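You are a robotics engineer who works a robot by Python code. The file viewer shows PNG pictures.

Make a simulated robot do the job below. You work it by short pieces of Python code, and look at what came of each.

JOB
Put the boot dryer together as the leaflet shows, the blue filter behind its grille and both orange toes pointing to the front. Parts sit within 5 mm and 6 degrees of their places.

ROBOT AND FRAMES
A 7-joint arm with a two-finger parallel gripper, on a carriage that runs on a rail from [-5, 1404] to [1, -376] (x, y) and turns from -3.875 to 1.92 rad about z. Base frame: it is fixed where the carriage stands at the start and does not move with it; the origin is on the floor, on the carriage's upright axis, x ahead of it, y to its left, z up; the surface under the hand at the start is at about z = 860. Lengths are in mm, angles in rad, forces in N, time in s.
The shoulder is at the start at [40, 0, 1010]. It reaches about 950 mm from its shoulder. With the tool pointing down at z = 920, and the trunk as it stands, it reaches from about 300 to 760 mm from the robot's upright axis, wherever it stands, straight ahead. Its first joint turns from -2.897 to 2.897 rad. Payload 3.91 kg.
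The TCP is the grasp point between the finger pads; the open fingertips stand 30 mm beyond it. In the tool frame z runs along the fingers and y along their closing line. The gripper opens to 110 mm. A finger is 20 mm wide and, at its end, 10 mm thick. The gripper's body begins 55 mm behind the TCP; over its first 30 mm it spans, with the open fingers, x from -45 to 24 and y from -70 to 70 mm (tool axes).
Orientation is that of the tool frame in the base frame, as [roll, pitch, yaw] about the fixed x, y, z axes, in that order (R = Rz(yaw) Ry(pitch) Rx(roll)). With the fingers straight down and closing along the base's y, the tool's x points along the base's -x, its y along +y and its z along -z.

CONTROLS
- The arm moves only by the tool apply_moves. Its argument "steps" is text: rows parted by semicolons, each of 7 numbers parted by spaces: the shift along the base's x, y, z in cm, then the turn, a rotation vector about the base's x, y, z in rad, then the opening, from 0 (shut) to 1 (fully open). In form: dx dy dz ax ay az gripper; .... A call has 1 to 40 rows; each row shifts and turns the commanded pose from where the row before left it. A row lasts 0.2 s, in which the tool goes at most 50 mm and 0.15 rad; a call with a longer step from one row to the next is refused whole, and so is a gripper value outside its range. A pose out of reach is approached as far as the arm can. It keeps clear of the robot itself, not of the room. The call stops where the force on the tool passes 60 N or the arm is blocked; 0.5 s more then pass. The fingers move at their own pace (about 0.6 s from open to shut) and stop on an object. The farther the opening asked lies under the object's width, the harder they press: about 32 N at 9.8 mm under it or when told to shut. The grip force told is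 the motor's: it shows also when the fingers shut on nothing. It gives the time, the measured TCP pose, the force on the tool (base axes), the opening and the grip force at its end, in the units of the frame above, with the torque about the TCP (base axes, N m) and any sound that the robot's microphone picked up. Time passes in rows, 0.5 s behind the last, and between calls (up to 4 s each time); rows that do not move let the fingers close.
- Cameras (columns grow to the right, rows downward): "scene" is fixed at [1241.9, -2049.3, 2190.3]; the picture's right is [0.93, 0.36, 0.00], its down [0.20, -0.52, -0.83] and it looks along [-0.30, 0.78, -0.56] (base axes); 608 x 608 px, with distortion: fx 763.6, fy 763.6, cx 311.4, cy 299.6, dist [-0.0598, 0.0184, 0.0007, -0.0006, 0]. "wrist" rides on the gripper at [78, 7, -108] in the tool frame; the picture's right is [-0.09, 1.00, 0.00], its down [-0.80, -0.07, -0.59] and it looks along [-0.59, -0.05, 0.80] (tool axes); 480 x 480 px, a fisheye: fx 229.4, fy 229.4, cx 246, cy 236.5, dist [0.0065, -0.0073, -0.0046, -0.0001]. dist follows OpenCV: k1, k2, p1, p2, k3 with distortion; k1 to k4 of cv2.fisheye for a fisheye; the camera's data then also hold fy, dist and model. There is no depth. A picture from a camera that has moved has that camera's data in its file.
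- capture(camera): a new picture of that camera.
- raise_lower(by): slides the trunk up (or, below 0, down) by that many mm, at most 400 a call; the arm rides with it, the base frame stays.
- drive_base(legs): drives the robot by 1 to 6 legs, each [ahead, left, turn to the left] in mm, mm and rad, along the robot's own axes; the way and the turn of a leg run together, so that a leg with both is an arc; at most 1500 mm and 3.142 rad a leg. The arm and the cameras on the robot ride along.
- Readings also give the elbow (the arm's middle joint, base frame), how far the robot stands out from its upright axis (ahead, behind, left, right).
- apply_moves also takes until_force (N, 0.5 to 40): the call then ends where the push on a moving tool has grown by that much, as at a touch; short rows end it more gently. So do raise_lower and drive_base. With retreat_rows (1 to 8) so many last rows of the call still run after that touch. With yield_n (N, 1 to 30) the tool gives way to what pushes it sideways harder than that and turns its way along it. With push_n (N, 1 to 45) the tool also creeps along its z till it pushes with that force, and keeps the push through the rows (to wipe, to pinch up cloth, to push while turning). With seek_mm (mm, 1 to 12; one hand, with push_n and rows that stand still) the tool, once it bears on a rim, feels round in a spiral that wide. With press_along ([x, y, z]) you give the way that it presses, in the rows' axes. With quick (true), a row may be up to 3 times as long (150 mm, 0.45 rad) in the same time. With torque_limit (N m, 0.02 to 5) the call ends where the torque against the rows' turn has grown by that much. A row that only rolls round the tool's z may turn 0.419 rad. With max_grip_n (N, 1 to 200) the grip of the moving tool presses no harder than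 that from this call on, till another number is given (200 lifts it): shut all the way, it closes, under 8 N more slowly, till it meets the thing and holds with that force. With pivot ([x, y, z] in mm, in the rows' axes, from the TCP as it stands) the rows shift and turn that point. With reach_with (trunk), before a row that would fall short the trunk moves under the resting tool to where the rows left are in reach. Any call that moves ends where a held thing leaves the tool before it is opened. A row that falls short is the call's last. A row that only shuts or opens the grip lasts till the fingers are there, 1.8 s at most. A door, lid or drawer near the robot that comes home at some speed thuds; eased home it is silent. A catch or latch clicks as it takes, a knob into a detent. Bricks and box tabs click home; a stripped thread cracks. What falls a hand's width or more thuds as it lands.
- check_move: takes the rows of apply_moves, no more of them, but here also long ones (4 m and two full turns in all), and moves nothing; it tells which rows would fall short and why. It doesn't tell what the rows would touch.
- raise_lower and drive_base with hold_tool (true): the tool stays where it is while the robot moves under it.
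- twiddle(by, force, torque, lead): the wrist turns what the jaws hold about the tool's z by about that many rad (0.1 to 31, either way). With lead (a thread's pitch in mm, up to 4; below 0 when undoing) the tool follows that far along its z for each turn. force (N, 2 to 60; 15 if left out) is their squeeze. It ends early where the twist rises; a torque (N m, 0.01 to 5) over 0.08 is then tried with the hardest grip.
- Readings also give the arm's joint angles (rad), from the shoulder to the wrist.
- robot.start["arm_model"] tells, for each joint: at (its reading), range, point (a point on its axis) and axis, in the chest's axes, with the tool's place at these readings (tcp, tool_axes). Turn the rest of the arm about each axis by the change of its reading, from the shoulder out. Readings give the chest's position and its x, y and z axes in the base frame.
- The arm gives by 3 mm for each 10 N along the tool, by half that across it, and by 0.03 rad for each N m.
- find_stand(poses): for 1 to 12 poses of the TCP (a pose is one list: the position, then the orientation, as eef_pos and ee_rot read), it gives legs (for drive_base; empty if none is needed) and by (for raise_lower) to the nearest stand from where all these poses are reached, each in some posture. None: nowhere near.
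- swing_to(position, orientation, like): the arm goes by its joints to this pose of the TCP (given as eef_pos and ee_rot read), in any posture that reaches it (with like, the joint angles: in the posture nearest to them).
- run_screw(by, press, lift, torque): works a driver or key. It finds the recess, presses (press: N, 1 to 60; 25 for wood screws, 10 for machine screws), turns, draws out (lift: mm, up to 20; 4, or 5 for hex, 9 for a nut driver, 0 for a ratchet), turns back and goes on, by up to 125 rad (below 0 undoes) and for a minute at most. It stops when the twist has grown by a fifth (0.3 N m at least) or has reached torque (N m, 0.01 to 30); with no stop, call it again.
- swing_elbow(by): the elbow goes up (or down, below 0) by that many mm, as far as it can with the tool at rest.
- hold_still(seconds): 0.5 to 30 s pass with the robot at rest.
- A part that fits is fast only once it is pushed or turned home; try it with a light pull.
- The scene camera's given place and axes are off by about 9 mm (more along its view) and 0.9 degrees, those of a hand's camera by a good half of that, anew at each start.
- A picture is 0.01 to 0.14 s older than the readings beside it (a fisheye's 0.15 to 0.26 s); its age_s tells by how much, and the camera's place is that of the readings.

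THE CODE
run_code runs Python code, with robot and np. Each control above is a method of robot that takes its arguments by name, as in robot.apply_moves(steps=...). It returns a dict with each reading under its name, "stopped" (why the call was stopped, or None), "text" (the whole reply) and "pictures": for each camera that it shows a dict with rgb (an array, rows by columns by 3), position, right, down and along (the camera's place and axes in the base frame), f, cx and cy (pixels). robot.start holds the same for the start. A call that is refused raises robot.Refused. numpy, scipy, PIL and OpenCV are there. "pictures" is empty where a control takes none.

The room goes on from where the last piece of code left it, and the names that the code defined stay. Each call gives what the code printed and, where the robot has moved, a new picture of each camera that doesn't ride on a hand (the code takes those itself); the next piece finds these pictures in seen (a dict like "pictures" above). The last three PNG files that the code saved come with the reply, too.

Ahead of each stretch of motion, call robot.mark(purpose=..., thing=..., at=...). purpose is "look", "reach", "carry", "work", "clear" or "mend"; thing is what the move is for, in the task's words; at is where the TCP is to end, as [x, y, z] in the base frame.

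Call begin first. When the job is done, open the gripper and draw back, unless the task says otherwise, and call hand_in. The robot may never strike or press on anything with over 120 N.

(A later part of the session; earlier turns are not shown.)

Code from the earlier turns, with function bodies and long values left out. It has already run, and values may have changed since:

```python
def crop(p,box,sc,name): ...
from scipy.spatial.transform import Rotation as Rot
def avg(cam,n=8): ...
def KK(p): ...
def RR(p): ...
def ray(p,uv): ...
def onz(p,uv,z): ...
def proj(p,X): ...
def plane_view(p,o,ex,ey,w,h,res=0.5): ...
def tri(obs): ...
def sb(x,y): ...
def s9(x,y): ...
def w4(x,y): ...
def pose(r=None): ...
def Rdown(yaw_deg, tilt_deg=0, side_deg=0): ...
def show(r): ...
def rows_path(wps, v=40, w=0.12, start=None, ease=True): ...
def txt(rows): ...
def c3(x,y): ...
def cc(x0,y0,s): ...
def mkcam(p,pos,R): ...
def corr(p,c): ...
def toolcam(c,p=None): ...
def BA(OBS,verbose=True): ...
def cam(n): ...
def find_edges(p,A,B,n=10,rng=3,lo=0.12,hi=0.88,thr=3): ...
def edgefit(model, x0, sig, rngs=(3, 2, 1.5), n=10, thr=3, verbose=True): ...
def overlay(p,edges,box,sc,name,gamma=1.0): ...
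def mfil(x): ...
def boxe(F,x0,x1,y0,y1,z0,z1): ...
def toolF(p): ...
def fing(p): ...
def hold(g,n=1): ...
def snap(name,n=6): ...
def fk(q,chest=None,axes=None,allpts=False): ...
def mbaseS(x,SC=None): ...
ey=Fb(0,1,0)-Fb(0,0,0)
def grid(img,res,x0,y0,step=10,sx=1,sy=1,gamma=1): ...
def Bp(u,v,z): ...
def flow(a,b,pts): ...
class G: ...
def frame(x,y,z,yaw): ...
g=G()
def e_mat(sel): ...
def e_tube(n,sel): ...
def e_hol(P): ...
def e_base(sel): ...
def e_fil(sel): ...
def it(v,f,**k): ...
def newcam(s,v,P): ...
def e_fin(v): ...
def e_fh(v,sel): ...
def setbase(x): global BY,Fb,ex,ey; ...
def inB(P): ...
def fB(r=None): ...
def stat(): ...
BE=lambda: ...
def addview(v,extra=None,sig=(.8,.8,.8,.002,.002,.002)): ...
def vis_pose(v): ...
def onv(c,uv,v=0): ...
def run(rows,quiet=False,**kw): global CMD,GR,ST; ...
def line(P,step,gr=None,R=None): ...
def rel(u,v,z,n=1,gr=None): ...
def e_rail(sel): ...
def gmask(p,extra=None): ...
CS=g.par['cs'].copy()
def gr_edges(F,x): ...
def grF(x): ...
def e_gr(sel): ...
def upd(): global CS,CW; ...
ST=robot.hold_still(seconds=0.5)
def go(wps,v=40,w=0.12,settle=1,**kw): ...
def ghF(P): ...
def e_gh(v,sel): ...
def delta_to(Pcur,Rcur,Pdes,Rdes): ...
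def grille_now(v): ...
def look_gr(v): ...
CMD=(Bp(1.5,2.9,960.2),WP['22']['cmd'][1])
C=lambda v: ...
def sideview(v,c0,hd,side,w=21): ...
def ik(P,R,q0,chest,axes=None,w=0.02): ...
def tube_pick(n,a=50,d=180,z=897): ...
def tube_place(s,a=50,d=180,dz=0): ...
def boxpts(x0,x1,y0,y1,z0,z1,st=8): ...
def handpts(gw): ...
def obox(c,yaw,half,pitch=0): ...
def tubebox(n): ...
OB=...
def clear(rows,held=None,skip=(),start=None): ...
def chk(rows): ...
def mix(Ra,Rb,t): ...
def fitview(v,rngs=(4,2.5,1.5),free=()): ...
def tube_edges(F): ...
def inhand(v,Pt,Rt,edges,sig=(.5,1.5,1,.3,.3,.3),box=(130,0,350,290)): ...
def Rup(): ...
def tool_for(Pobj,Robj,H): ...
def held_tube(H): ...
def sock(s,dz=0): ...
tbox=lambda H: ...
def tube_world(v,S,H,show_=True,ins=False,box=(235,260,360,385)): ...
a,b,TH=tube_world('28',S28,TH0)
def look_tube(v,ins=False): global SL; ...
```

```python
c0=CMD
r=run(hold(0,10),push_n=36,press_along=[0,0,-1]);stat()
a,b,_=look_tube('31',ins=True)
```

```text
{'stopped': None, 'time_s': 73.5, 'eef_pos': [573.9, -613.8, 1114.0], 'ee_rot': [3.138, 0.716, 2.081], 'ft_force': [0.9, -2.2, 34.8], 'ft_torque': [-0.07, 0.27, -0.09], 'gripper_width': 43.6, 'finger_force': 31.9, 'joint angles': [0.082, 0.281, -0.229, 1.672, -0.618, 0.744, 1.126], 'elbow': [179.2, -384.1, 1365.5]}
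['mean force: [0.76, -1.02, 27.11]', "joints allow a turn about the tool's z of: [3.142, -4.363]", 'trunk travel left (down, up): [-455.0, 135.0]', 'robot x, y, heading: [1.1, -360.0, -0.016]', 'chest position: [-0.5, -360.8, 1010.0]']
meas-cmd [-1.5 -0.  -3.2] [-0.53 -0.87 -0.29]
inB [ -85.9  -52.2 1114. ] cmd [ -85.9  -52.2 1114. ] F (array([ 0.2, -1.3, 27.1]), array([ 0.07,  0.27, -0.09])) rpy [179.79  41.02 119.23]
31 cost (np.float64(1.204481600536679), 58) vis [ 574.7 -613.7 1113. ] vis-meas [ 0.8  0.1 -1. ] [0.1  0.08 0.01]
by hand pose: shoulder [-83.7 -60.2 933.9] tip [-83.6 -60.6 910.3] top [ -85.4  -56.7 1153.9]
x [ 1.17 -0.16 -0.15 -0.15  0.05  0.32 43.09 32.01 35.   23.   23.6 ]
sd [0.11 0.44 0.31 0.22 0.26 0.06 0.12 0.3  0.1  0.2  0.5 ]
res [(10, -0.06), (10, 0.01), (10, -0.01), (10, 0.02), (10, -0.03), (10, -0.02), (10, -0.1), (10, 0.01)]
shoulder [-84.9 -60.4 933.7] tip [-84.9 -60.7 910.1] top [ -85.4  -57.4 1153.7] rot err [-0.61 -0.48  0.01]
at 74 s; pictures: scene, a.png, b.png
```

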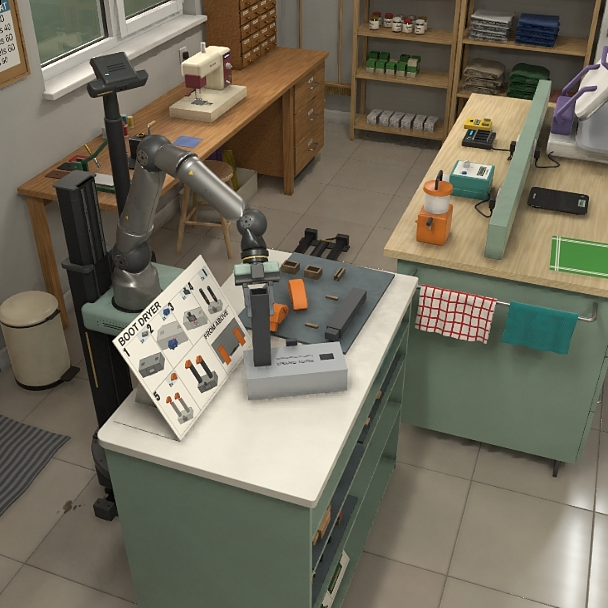

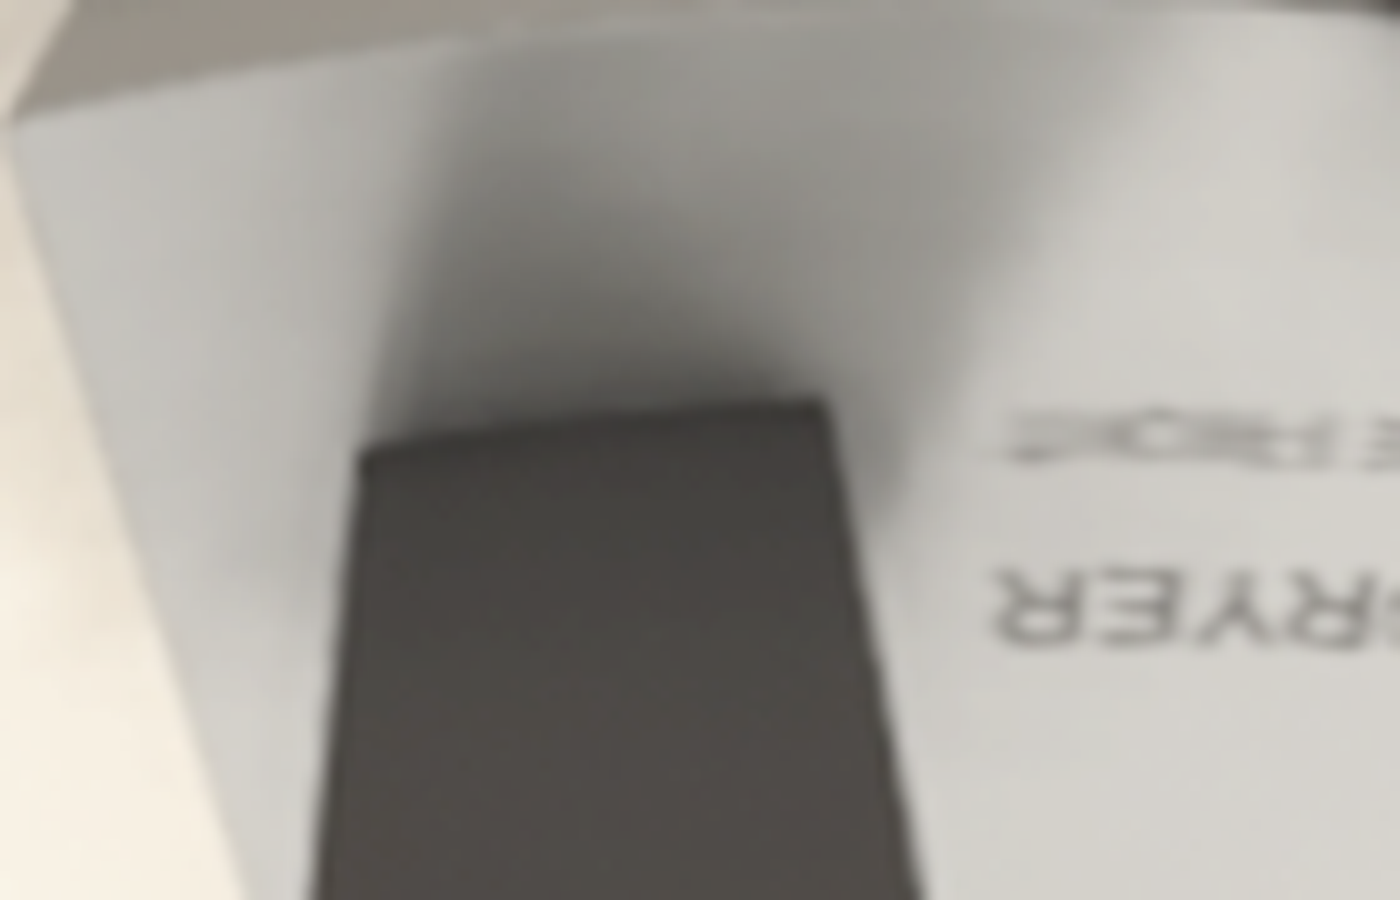

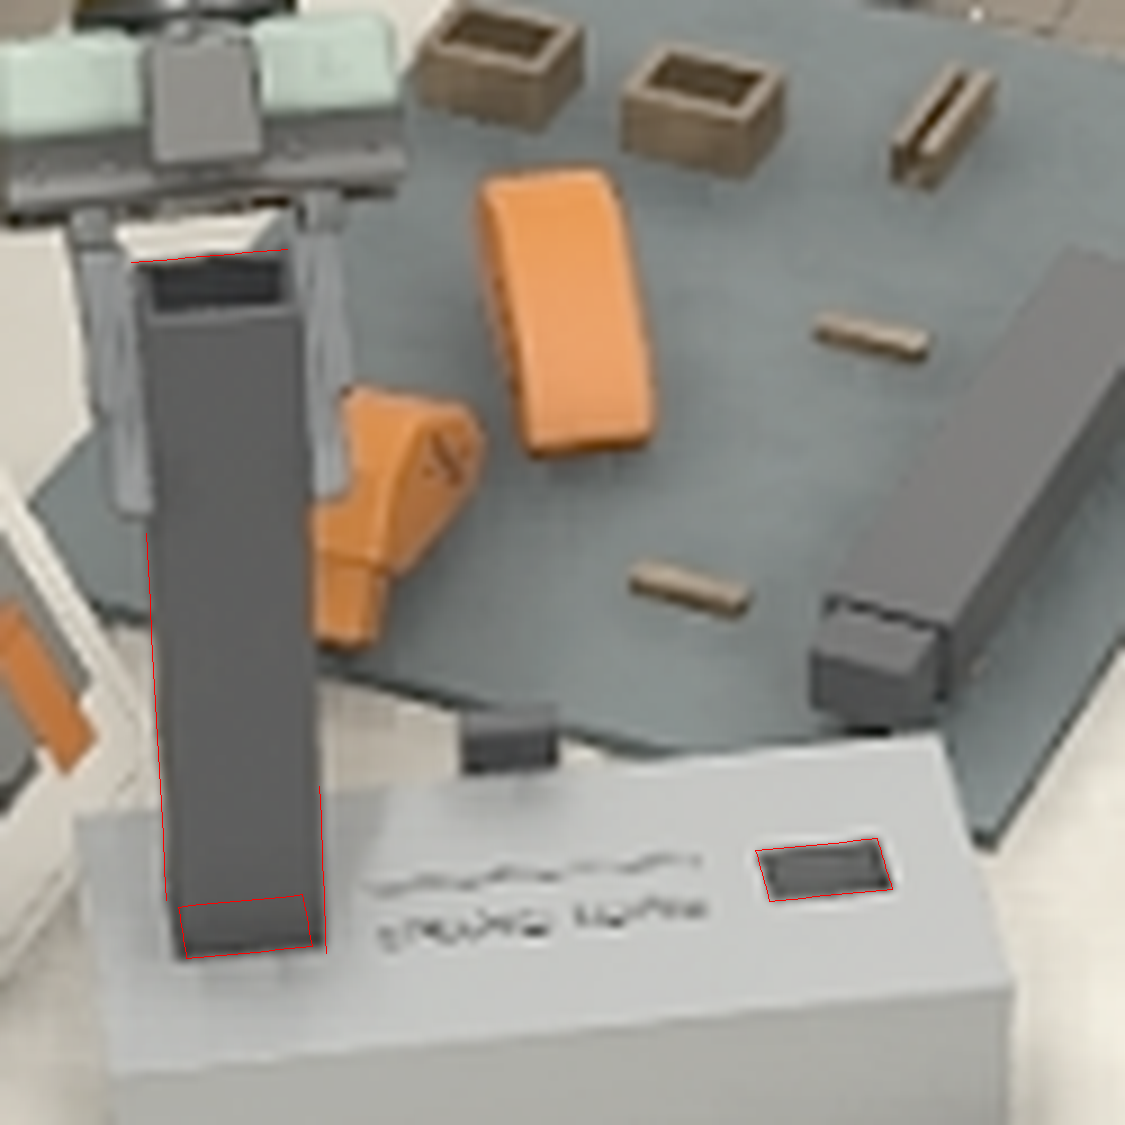

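```python
CMD=(np.r_[c0[0][:2],1106.],c0[1])
r=run(rel(0,0,8,3)+hold(0,2));stat()
```

```text
{'stopped': None, 'time_s': 74.6, 'eef_pos': [574.0, -614.0, 1114.0], 'ee_rot': [3.138, 0.712, 2.082], 'ft_force': [1.2, 0.5, 19.4], 'ft_torque': [0.05, 0.05, -0.05], 'gripper_width': 43.6, 'finger_force': 31.3, 'joint angles': [0.082, 0.279, -0.229, 1.672, -0.614, 0.744, 1.121], 'elbow': [179.2, -383.4, 1364.6]}
['mean force: [1.7, -0.17, 18.78]', "joints allow a turn about the tool's z of: [3.142, -4.363]", 'trunk travel left (down, up): [-454.0, 136.0]', 'robot x, y, heading: [1.1, -360.0, -0.016]', 'chest position: [0.7, -361.0, 1009.7]']
meas-cmd [-1.4 -0.2 -0. ] [-0.33 -0.76 -0.24]
inB [ -85.9  -52.4 1114. ] cmd [ -84.6  -52.9 1114. ] F (array([ 1.4, -1. , 18.8]), array([ 0.07,  0.02, -0.05])) rpy [179.79  40.79 119.29]
at 75 s; pictures: scene
```

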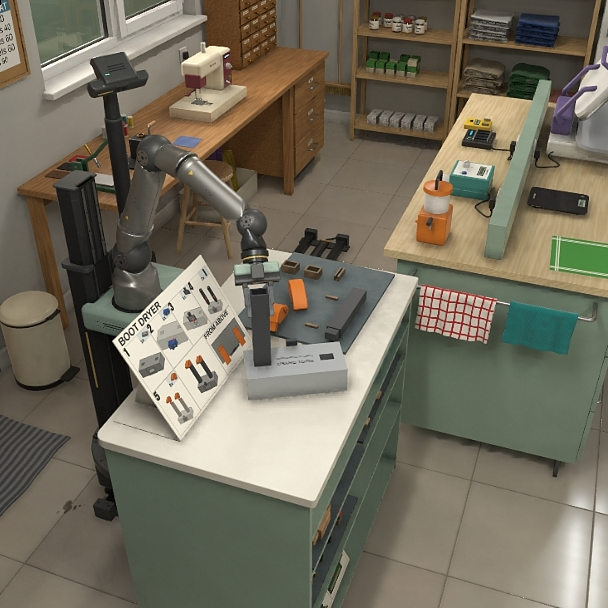

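```python
CMD=(np.r_[c0[0][:2],1105.],c0[1])
r=run(rel(0,0,10.5,4)+hold(0,2));stat()
```

```text
{'stopped': None, 'time_s': 75.9, 'eef_pos': [575.0, -615.3, 1114.7], 'ee_rot': [-3.14, 0.702, 2.084], 'ft_force': [1.0, 0.4, -2.3], 'ft_torque': [0.06, -0.13, 0.02], 'gripper_width': 43.6, 'finger_force': 31.5, 'joint angles': [0.087, 0.279, -0.227, 1.662, -0.6, 0.754, 1.105], 'elbow': [180.2, -382.6, 1364.8]}
['mean force: [0.51, 0.44, -1.45]', "joints allow a turn about the tool's z of: [3.142, -4.189]", 'trunk travel left (down, up): [-454.0, 136.0]', 'robot x, y, heading: [1.1, -360.0, -0.016]', 'chest position: [-0.2, -360.3, 1009.4]']
meas-cmd [-0.4 -1.5 -0.8] [ 0.06 -0.28 -0.32]
inB [ -85.7  -54.  1114.7] cmd [ -84.6  -52.9 1115.5] F (array([ 0.7,  0.1, -1.4]), array([-0.01, -0.14,  0.02])) rpy [-179.91   40.22  119.4 ]
at 76 s; pictures: scene
```

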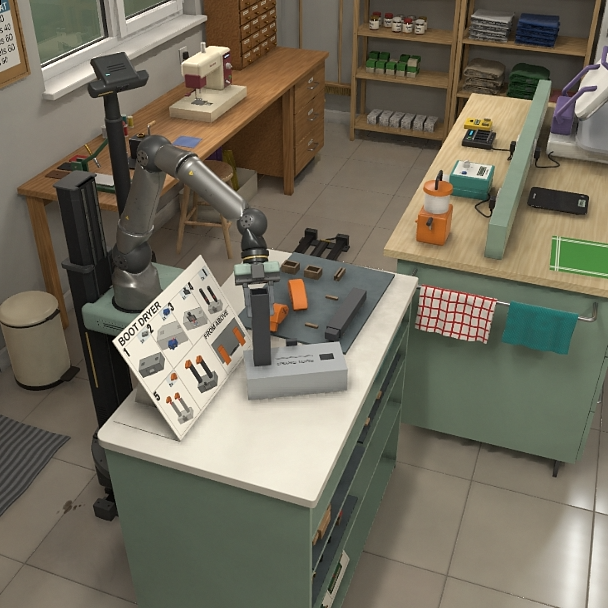

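```python
r=run(rel(0,0,2,1)+hold(0,2));stat()
```

```text
{'stopped': None, 'time_s': 76.6, 'eef_pos': [576.7, -616.2, 1118.4], 'ee_rot': [-3.139, 0.702, 2.084], 'ft_force': [0.5, 0.1, -1.0], 'ft_torque': [0.07, -0.11, 0.06], 'gripper_width': 43.6, 'finger_force': 31.6, 'joint angles': [0.087, 0.279, -0.225, 1.656, -0.597, 0.761, 1.1], 'elbow': [180.2, -382.6, 1364.8]}
['mean force: [0.62, 0.73, -1.08]', "joints allow a turn about the tool's z of: [3.142, -4.189]", 'trunk travel left (down, up): [-454.0, 136.0]', 'robot x, y, heading: [1.1, -360.0, -0.016]', 'chest position: [-0.3, -360.3, 1009.5]']
meas-cmd [ 1.3 -2.4  0.9] [ 0.04 -0.24 -0.35]
inB [ -84.6  -55.6 1118.4] cmd [ -84.6  -52.9 1117.5] F (array([ 0.9,  0.3, -1.1]), array([ 0.01, -0.13,  0.06])) rpy [-179.85   40.22  119.4 ]
at 77 s; pictures: scene
```

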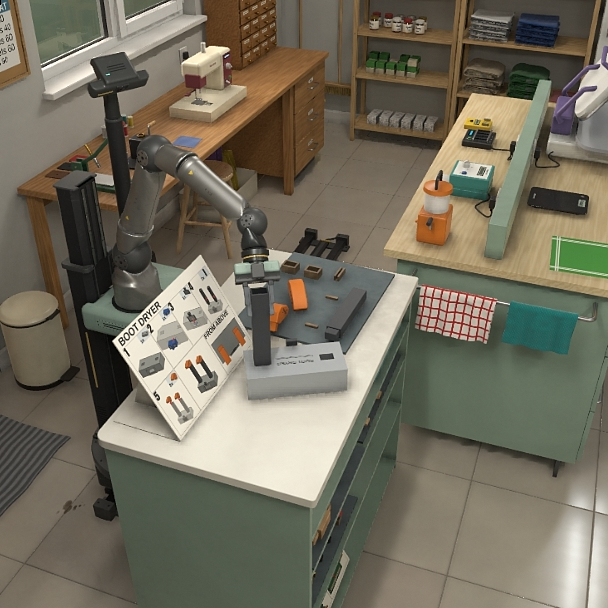

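```python
r=run(rel(0,0,-5,2),quiet=True);stat()
robot.mark(purpose='clear',thing='first tube',at=(CMD[0]+60*ey+[0,0,15]).tolist())
r=run(hold(0.56,1),quiet=True);stat()
del OB['t1'];OB['tubeL']=obox(sock(-1,110),BY,[22,16,110])
P2,R2=tube_pick('t2',z=897.5);pre=P2+np.array([0,8,55]);p0,R0=CMD
wps=[(p0+62*ey+[0,0,12],R0,0.56),([625,-390,1075],mix(R0,R2,0.45),0.56),(pre+[-3,-6,25],mix(R0,R2,0.94),0.56),(pre,R2,0.56)]
rows=rows_path(wps+[(P2,R2,0.55)],40,0.13,start=CMD);clear(rows);chk(rows)
```

```text
meas-cmd [ 1.2 -1.9  0.4] [ 0.02 -0.2  -0.22]
inB [ -84.5  -55.1 1112.9] cmd [ -84.6  -52.9 1112.5] F (array([ 0.3, -0.4,  1.9]), array([ 0.02, -0.02, -0.02])) rpy [-179.79   40.22  119.58]
meas-cmd [ 0.1 -0.8 -0.5] [-0.04 -0.33 -0.26]
inB [ -84.9  -53.6 1112. ] cmd [ -84.6  -52.9 1112.5] F (array([ 0.2, -0.3,  1. ]), array([ 0.01,  0.02, -0.02])) rpy [-179.91   40.34  119.46]
27 rows [((5.6, 26), ('fing', 'table')), ((8.0, 0), ('fing', 'tubeL')), ((8.2, 26), ('fing', 't2')), ((18.9, 26), ('body', 't2')), ((30.1, 0), ('body', 'tubeL')), ((33.4, 26), ('body', 'table'))]
would fall short: row 24 (row 24: the arm is stretched; short by 9.0 mm and 0.07 rad; another posture of the arm reaches the last pose; with reach_with the robot looks for a place from which the rows are in reach)
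at 78 s; pictures: scene
```

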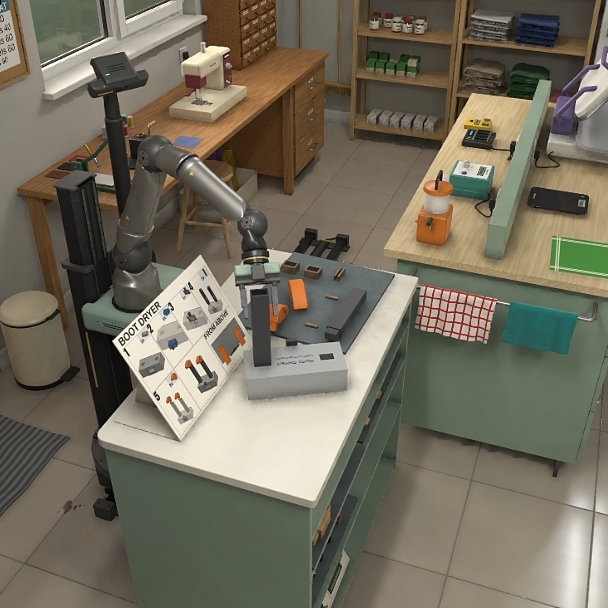

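```python
P2,R2=tube_pick('t2',a=47,d=170,z=897.5);pre=P2+np.array([-1,-16,52])
wps=[(p0+62*ey+[0,0,12],R0,0.56),([625,-400,1075],mix(R0,R2,0.45),0.56),(pre+[-4,-14,22],mix(R0,R2,0.94),0.56),(pre,R2,0.56)]
rows=rows_path(wps+[(P2,R2,0.55)],40,0.13,start=CMD);clear(rows);chk(rows)
for P in (pre,P2): print(ik(P,R2,np.array([0,.7,0,1.1,0,1.2,-1]),ST['chest position']))
```

```text
26 rows [((4.7, 25), ('fing', 'table')), ((8.0, 0), ('fing', 'tubeL')), ((8.2, 24), ('fing', 't2')), ((12.6, 25), ('body', 't2')), ((30.6, 0), ('body', 'tubeL')), ((37.1, 25), ('body', 'table'))]
every row is in reach
(array([-0.427,  1.183, -0.001,  0.573, -0.73 ,  1.766, -1.115]), np.float64(9.287969559110279e-06))
(array([-0.447,  1.282, -0.001,  0.515, -0.718,  1.747, -1.072]), np.float64(1.168021328443294e-05))
at 78 s; pictures: scene
```

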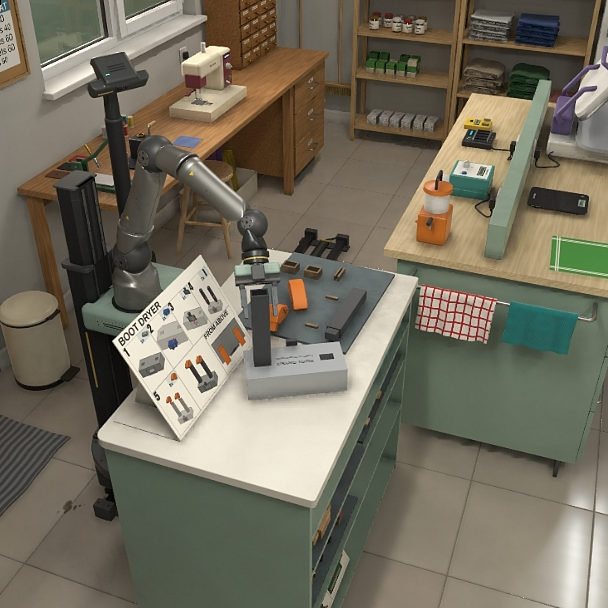

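```python
robot.mark(purpose='reach',thing='second tube',at=P2.tolist())
r=go(wps,v=40,w=0.13,settle=2)
p=snap('32');S32=avg('scene',8)
addview('32',sig=(1.5,1.5,1.5,.003,.003,.003))
it('32',e_tube('t2',[0,1,3]),thr=1.5);it('32',e_mat([0,1,3]));it('32',e_base([1,2,6,7]))
P,R=fitview('32');print(np.degrees((R*R2.inv()).as_rotvec()))
g.draw('32',(0,0,480,320),3,'a.png',.7)
overlay(corr(S32,CS),boxe(frame(*sock(-1),BY),-22,22,-16,16,0,220),(235,260,360,385),9,'b.png',.7)
```

```text
{'stopped': None, 'time_s': 84.0, 'eef_pos': [697.2, -222.0, 948.6], 'ee_rot': [-3.138, -0.819, -1.627], 'ft_force': [0.3, -0.6, -0.4], 'ft_torque': [-0.01, -0.01, 0.0], 'gripper_width': 61.5, 'finger_force': 0.0, 'joint angles': [-0.379, 1.173, 0.161, 0.602, -0.862, 1.787, -1.066], 'elbow': [381.2, -228.5, 1123.1]}
['mean force: [0.14, 0.23, 0.25]', "joints allow a turn about the tool's z of: [4.189, -1.92]", 'trunk travel left (down, up): [-454.0, 136.0]', 'robot x, y, heading: [1.1, -360.0, -0.016]', 'chest position: [-0.4, -360.3, 1009.5]']
meas-cmd [-1.1 -2.3 -0.9] [ 0.07 -0.14 -0.27]
32 cost (np.float64(18.809008414759678), 88) vis [ 699.  -221.3  949.5] vis-meas [1.8 0.7 0.9] [ 0.18 -0.34  0.15]
[ 0.252 -0.485 -0.12 ]
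at 84 s; pictures: scene, a.png, b.png
```

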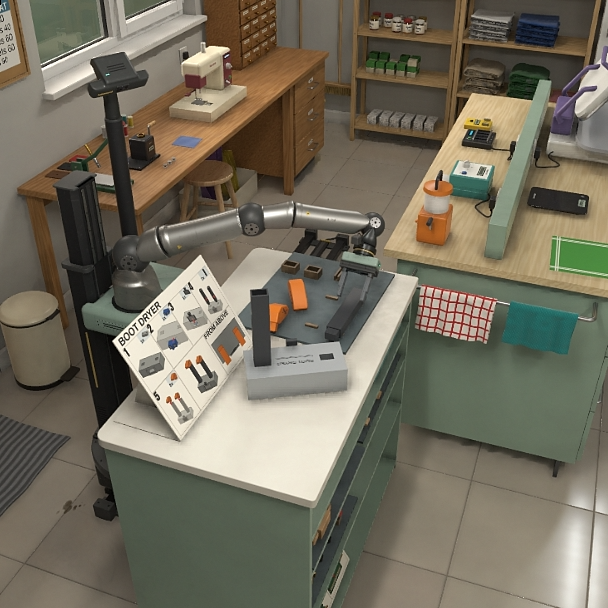

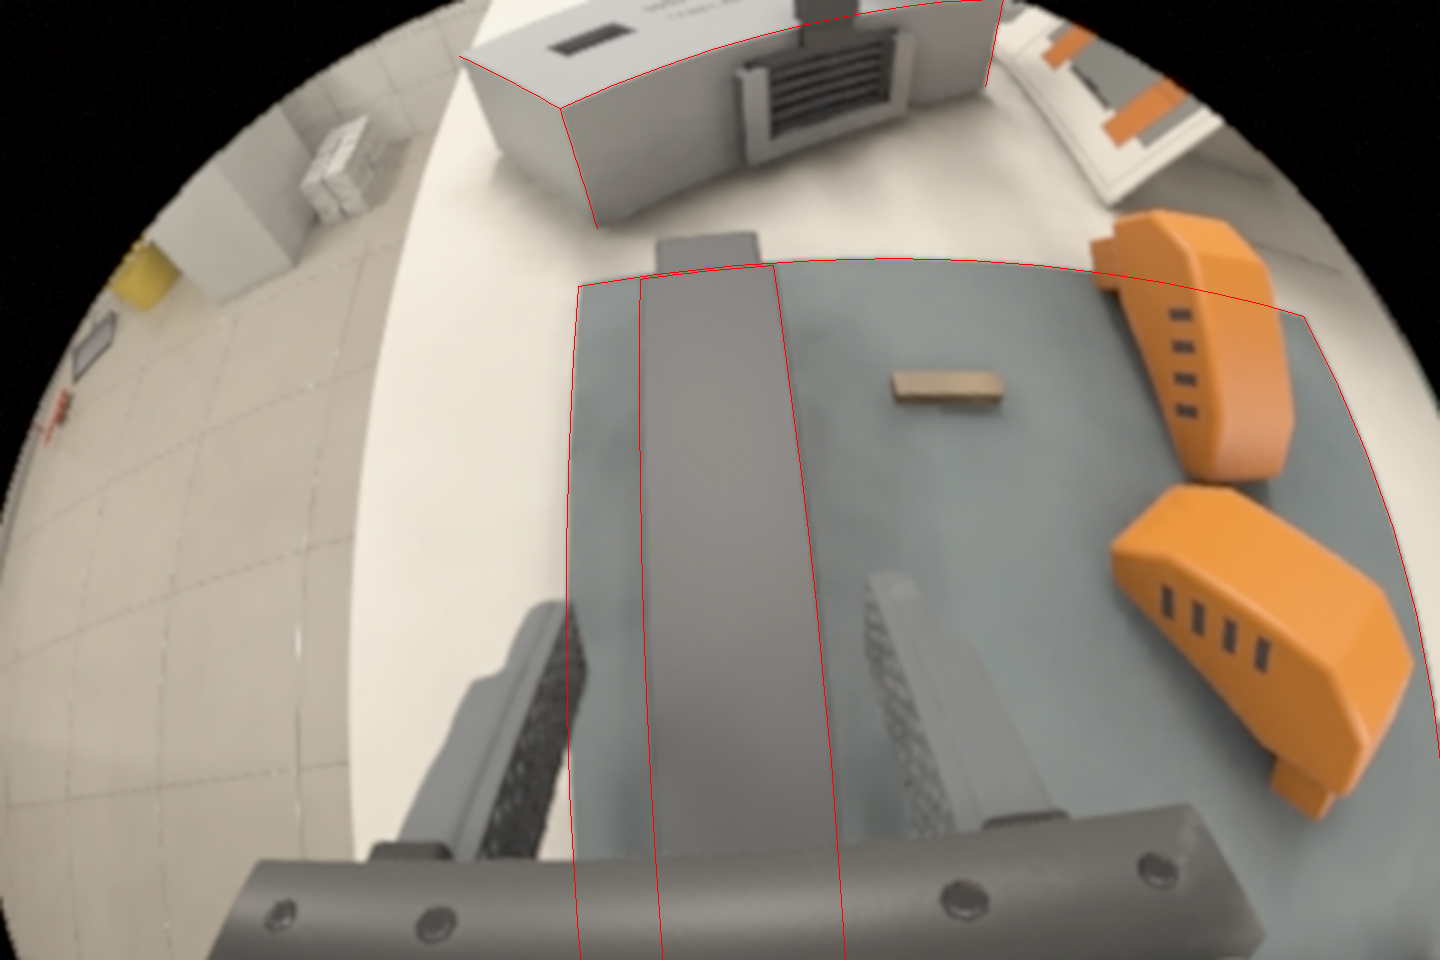

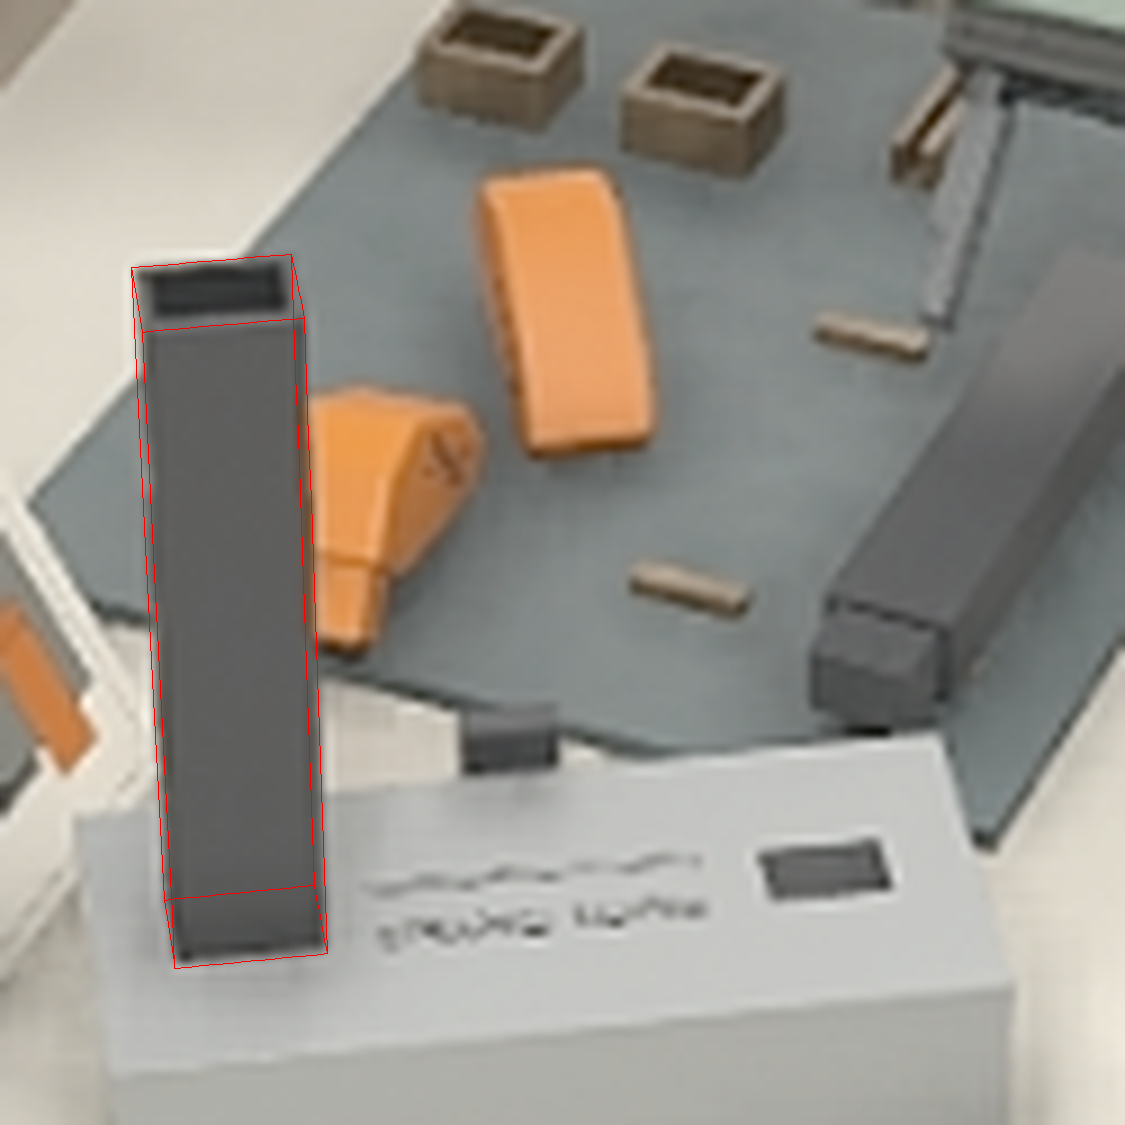

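```python
a=delta_to(P,R,P2+[0,0,1],R2);print(a[0]-P2)
r=go([(a[0]+[0,-5,22],a[1],0.56),(*a,0.55)],v=16,settle=0)
assert r['stopped'] is None and np.linalg.norm(r['ft_force'])<3 and np.linalg.norm(pose()[0]-P2)<4
r=run(hold(0,3))
p=snap('33');addview('33',sig=(1.5,1.5,1.5,.003,.003,.003))
it('33',e_mat([0,1,3]));it('33',e_base([6,7]));it('33',e_rail([0,1,3,4]))
P,R=fitview('33')
t=g.par['t2'];Pt=R.inv().apply(frame(*t)(0,0,-16)-P);Rt=R.inv()*Rot.from_euler('z',np.radians(t[3]))
TH0=TH=inhand('33',Pt,Rt,tube_edges,sig=(2,1.5,.3,.03,.3,.5));print(TH[0],np.degrees(TH[1].as_euler('xyz')))
Ph,Rh=tool_for(sock(1,24+12),Rup(),TH);p0,R0=CMD
wps=[(p0+[0,-6,45],R0,0),(p0+[0,-35,140],mix(R0,Rh,0.15),0),(np.array([700,-345,1135]),mix(R0,Rh,0.6),0),(Ph+25*ey+[0,0,22],mix(R0,Rh,0.98),0),(Ph+[0,1.5,1.5],Rh,0)]
rows=rows_path(wps,38,0.12,start=CMD);clear(rows,held_tube(TH),skip=('t2',));chk(rows)
```

```text
[-0.608  1.517  0.973]
{'stopped': None, 'time_s': 85.7, 'eef_pos': [696.7, -202.9, 899.3], 'ee_rot': [3.133, -0.821, -1.617], 'ft_force': [0.2, 0.4, 0.5], 'ft_torque': [0.0, -0.01, -0.01], 'gripper_width': 61.5, 'finger_force': 0.2, 'joint angles': [-0.41, 1.276, 0.155, 0.531, -0.853, 1.78, -1.037], 'elbow': [386.9, -213.2, 1086.6]}
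["joints allow a turn about the tool's z of: [4.189, -1.92]", 'trunk travel left (down, up): [-454.0, 136.0]', 'robot x, y, heading: [1.1, -360.0, -0.016]', 'chest position: [-0.4, -360.3, 1009.5]']
meas-cmd [-2.  -0.7  0.8] [ 0.23 -0.15 -0.33]
{'stopped': None, 'time_s': 86.6, 'eef_pos': [696.9, -202.9, 899.3], 'ee_rot': [3.137, -0.823, -1.62], 'ft_force': [0.5, 0.1, -0.9], 'ft_torque': [0.04, -0.01, 0.03], 'gripper_width': 43.6, 'finger_force': 31.9, 'joint angles': [-0.41, 1.276, 0.155, 0.532, -0.853, 1.778, -1.035], 'elbow': [386.9, -213.2, 1086.6]}
['mean force: [-0.07, 0.0, 0.31]', "joints allow a turn about the tool's z of: [4.189, -1.92]", 'trunk travel left (down, up): [-454.0, 136.0]', 'robot x, y, heading: [1.1, -360.0, -0.016]', 'chest position: [-0.4, -360.3, 1009.5]']
meas-cmd [-1.8 -0.7  0.8] [ 0.1  -0.3  -0.33]
33 cost (np.float64(5.7865102764344405), 32) vis [ 699.3 -201.8  898.8] vis-meas [ 2.4  1.1 -0.5] [ 0.18 -0.08 -0.16]
x [-1.67 -0.28  0.04 -0.02  0.15 -0.87]
sd [0.11 0.46 0.22 0.03 0.3  0.06]
res [(10, -0.19), (10, 0.11), (9, 0.33), (9, -0.33), (10, 0.24), (10, -0.28)]
[111.152   0.424 131.8  ] [-133.046   -0.39   -89.696]
27 rows [((13.6, 26), ('held', 'base')), ((19.1, 0), ('fing', 'table')), ((21.9, 0), ('held', 'table')), ((33.4, 21), ('held', 'knob'))]
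every row is in reach
at 87 s; pictures: scene, a.png
```

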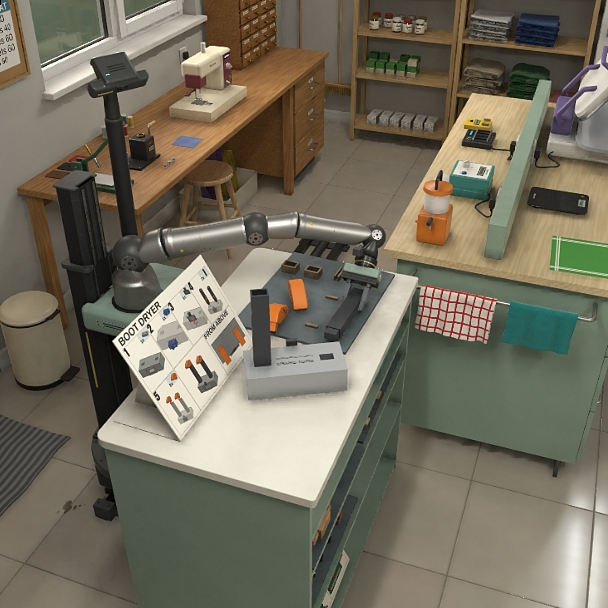

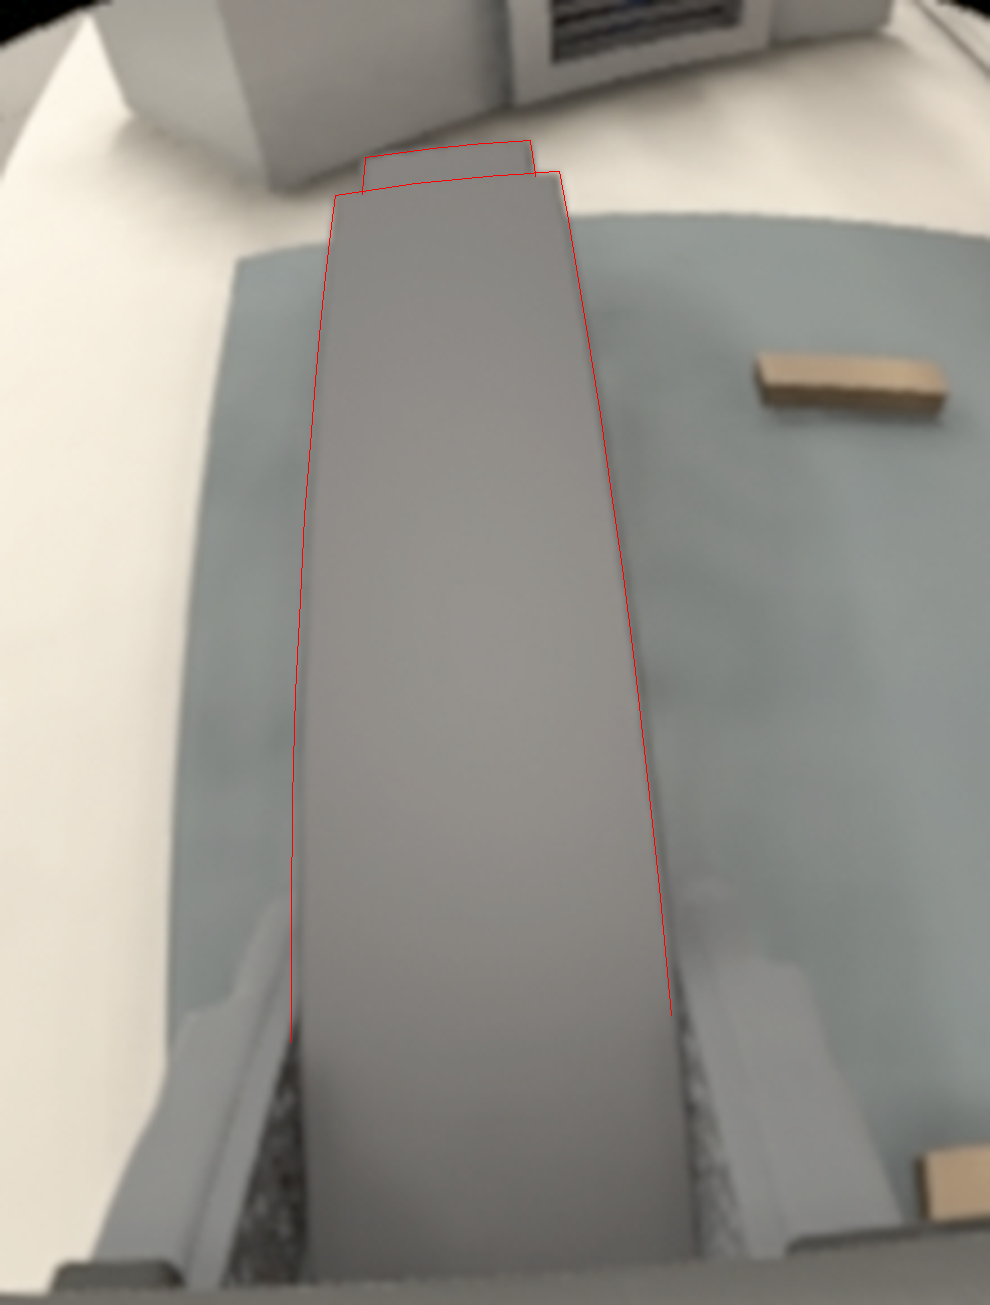

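```python
robot.mark(purpose='carry',thing='second tube',at=tool_for(sock(1),Rup(),TH)[0].tolist())
r=go(wps,v=38,w=0.12,settle=2);stat()
BSEL=[0,1,2,12,13,14,15]
def look_tube(v,ins=False):
    global SL
    p=snap(v);SL=avg('scene',8);addview(v,tbox(TH),sig=(1.5,1.5,1.5,.003,.003,.003));it(v,e_base(BSEL))
    P,R=fitview(v);b=R*TH[1];a=P+R.apply(TH[0]);print('by hand pose: shoulder',inB(a),'tip',inB(a+b.apply([0,-23.6,0])),'top',inB(a+b.apply([0,220,0])))
    return tube_world(v,SL,TH,ins=ins)
a,b,TH1=look_tube('34');g.draw('34',(0,0,480,320),3,'c.png',.7);print(inB(sock(1)))
```

```text
{'stopped': None, 'time_s': 92.7, 'eef_pos': [721.9, -527.2, 1140.9], 'ee_rot': [-3.131, 0.756, 2.081], 'ft_force': [0.4, -0.6, 0.7], 'ft_torque': [0.0, -0.01, 0.01], 'gripper_width': 43.6, 'finger_force': 32.4, 'joint angles': [-0.023, 0.632, -0.143, 1.059, -0.606, 1.075, 1.166], 'elbow': [293.0, -366.4, 1294.6]}
['mean force: [0.09, -0.39, -0.92]', "joints allow a turn about the tool's z of: [2.443, -4.363]", 'trunk travel left (down, up): [-454.0, 136.0]', 'robot x, y, heading: [1.1, -360.0, -0.016]', 'chest position: [1.0, -360.7, 1010.1]']
meas-cmd [-1.6 -0.  -2. ] [-0.21 -0.18 -0.37]
inB [  85.5  -48.9 1140.9] cmd [  86.9  -49.6 1142.9] F (array([-0.1, -0.4, -0.9]), array([-0.  , -0.01,  0.01])) rpy [-179.39   43.32  119.23]
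34 cost (np.float64(3.470235945140355), 32) vis [ 722.5 -528.7 1141.4] vis-meas [ 0.6 -1.5  0.5] [0.09 0.1  0.04]
by hand pose: shoulder [ 84.3 -59.6 969.2] tip [ 84.3 -59.7 945.6] top [  84.2  -59.  1189.2]
x [ 0.03  0.31  0.22 -0.23  0.19  0.36 43.44 31.93 35.   23.01 23.25]
sd [0.12 0.3  0.17 0.17 0.29 0.06 0.12 0.28 0.1  0.19 0.33]
res [(10, -0.22), (10, 0.06), (10, 0.06), (10, -0.08), (10, 0.03), (10, -0.06), (10, -0.25), (10, -0.41), (10, 0.08), (10, -0.15)]
shoulder [ 84.2 -59.4 969.5] tip [ 84.1 -59.3 946.3] top [  85.6  -59.7 1189.5] rot err [-0.1   0.34 -0.13]
[ 85.1 -59.6 933.2]
at 93 s; pictures: scene, a.png, b.png, c.png
```

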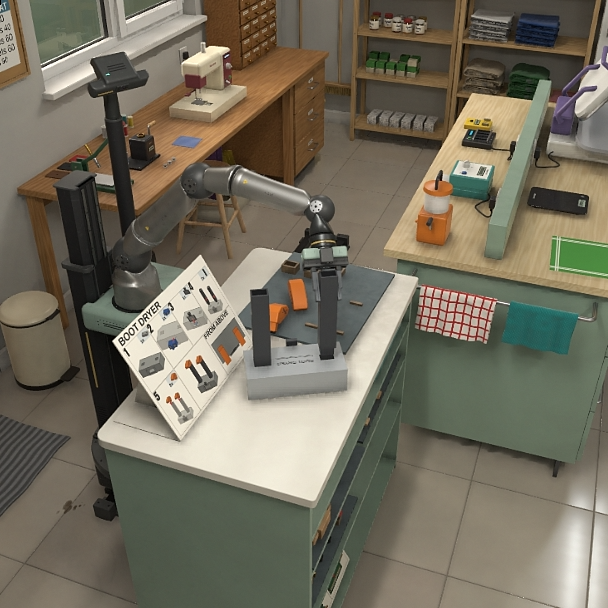

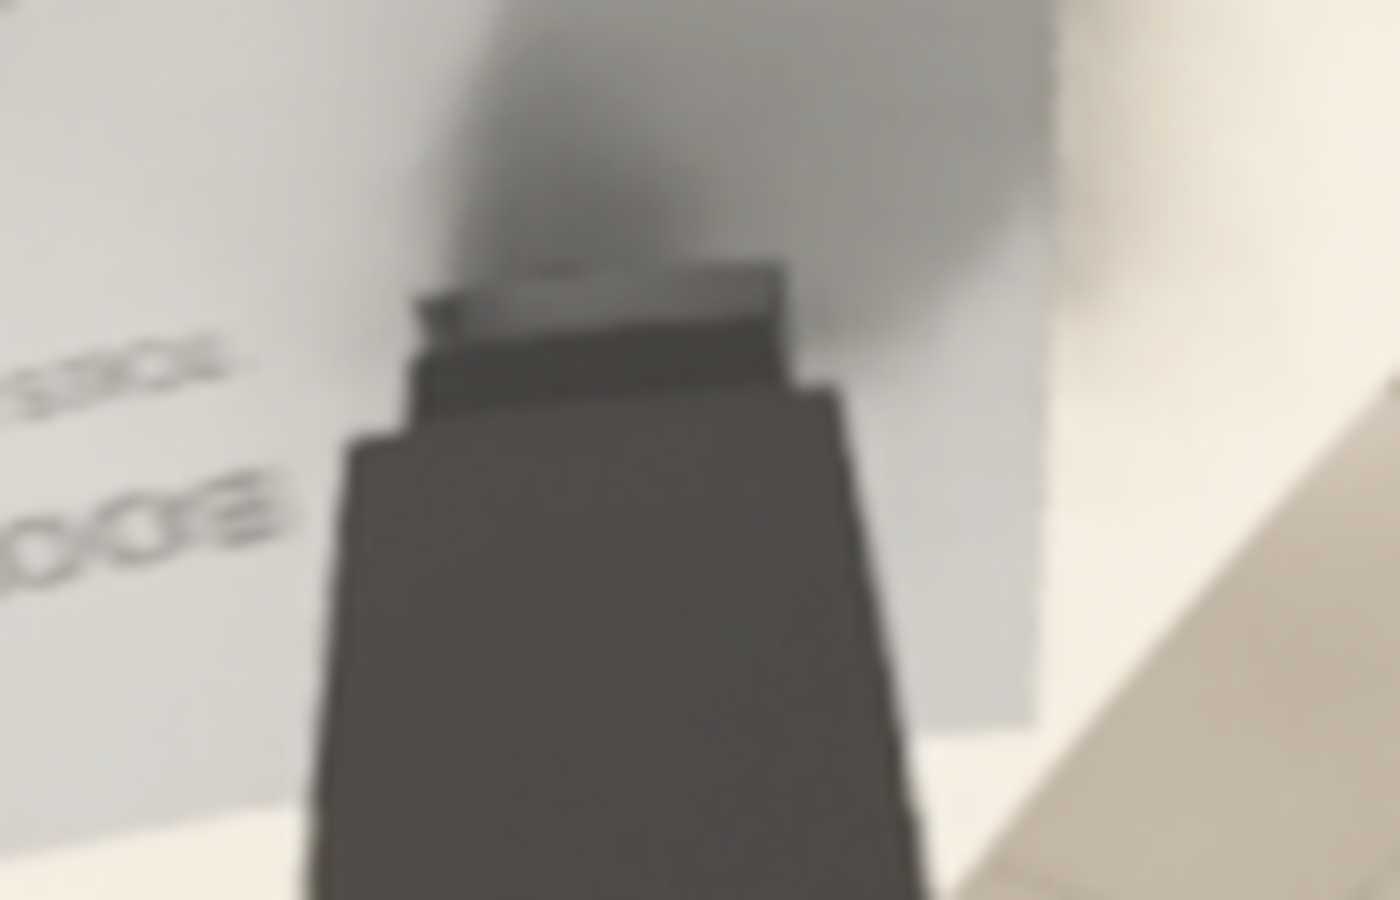

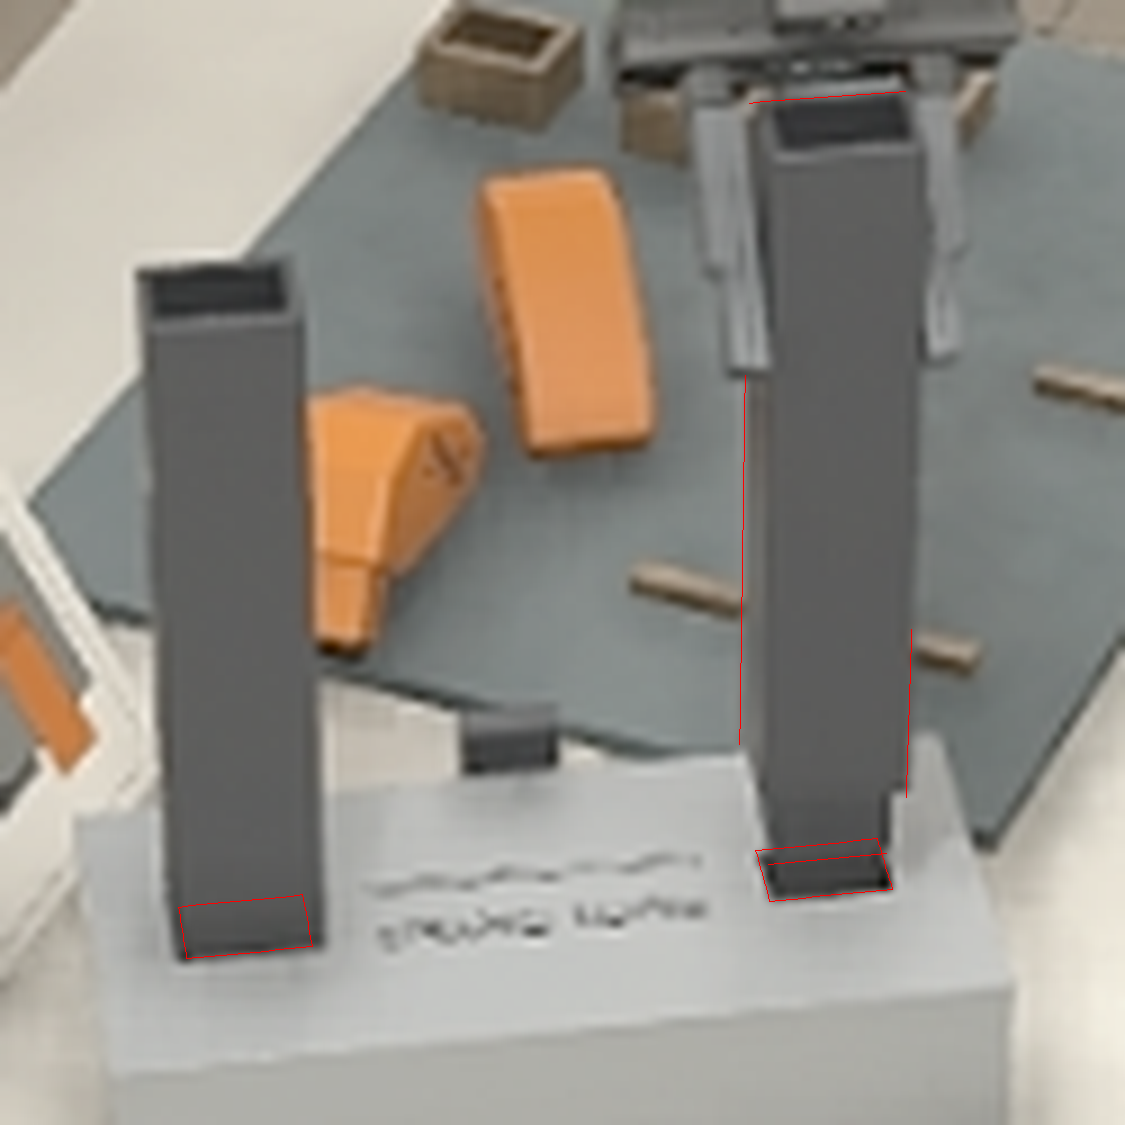

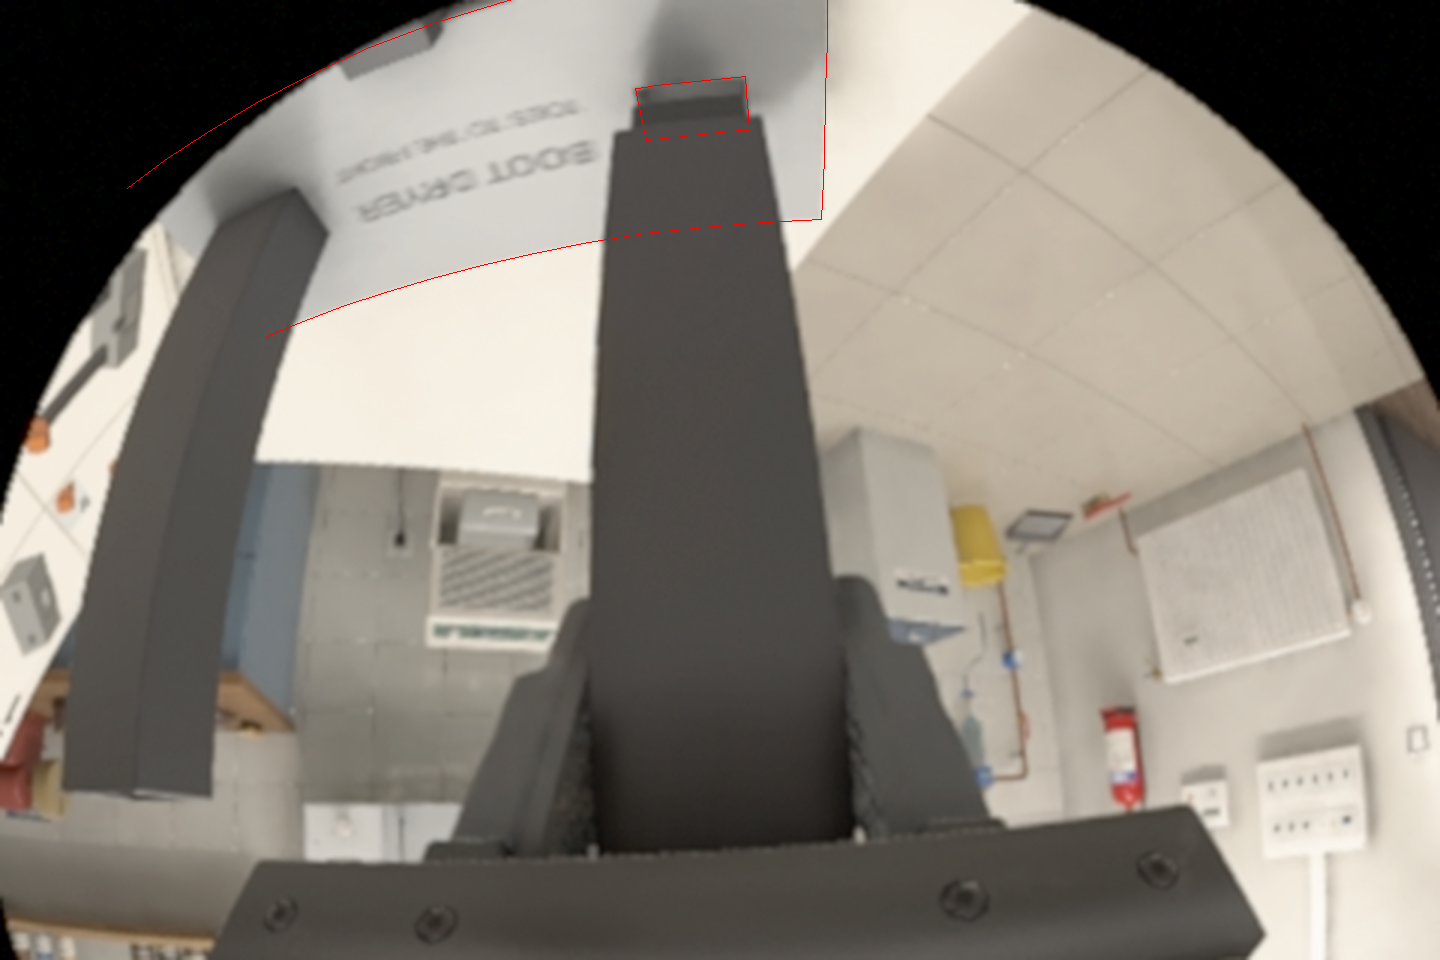

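```python
TH=TH1
t=delta_to(a,b,sock(1,23.6+4)-0.3*ey,Rup())
rows=line(t[0],3.2,0,t[1])+rel(0,0,-7,3)+rel(0,0,-6,2)
r=run(rows,until_force=4);stat()
```

```text
{'stopped': None, 'time_s': 94.9, 'eef_pos': [722.7, -530.1, 1119.6], 'ee_rot': [-3.141, 0.755, 2.075], 'ft_force': [1.0, -0.2, 0.0], 'ft_torque': [-0.15, -0.04, 0.0], 'gripper_width': 43.6, 'finger_force': 32.2, 'joint angles': [-0.026, 0.632, -0.152, 1.121, -0.616, 1.018, 1.204], 'elbow': [293.0, -366.4, 1294.6]}
["joints allow a turn about the tool's z of: [2.443, -4.363]", 'trunk travel left (down, up): [-454.0, 136.0]', 'robot x, y, heading: [1.1, -360.0, -0.016]', 'chest position: [0.9, -360.7, 1010.1]']
meas-cmd [-0.7 -2.6 -1.6] [-0.06 -0.17 -0.45]
inB [  84.8  -51.8 1119.6] cmd [  86.7  -49.9 1121.2] F (array([ 0.8, -0.7,  0. ]), array([-0.15,  0.04,  0.  ])) rpy [-179.97   43.26  118.89]
at 95 s; pictures: scene
```

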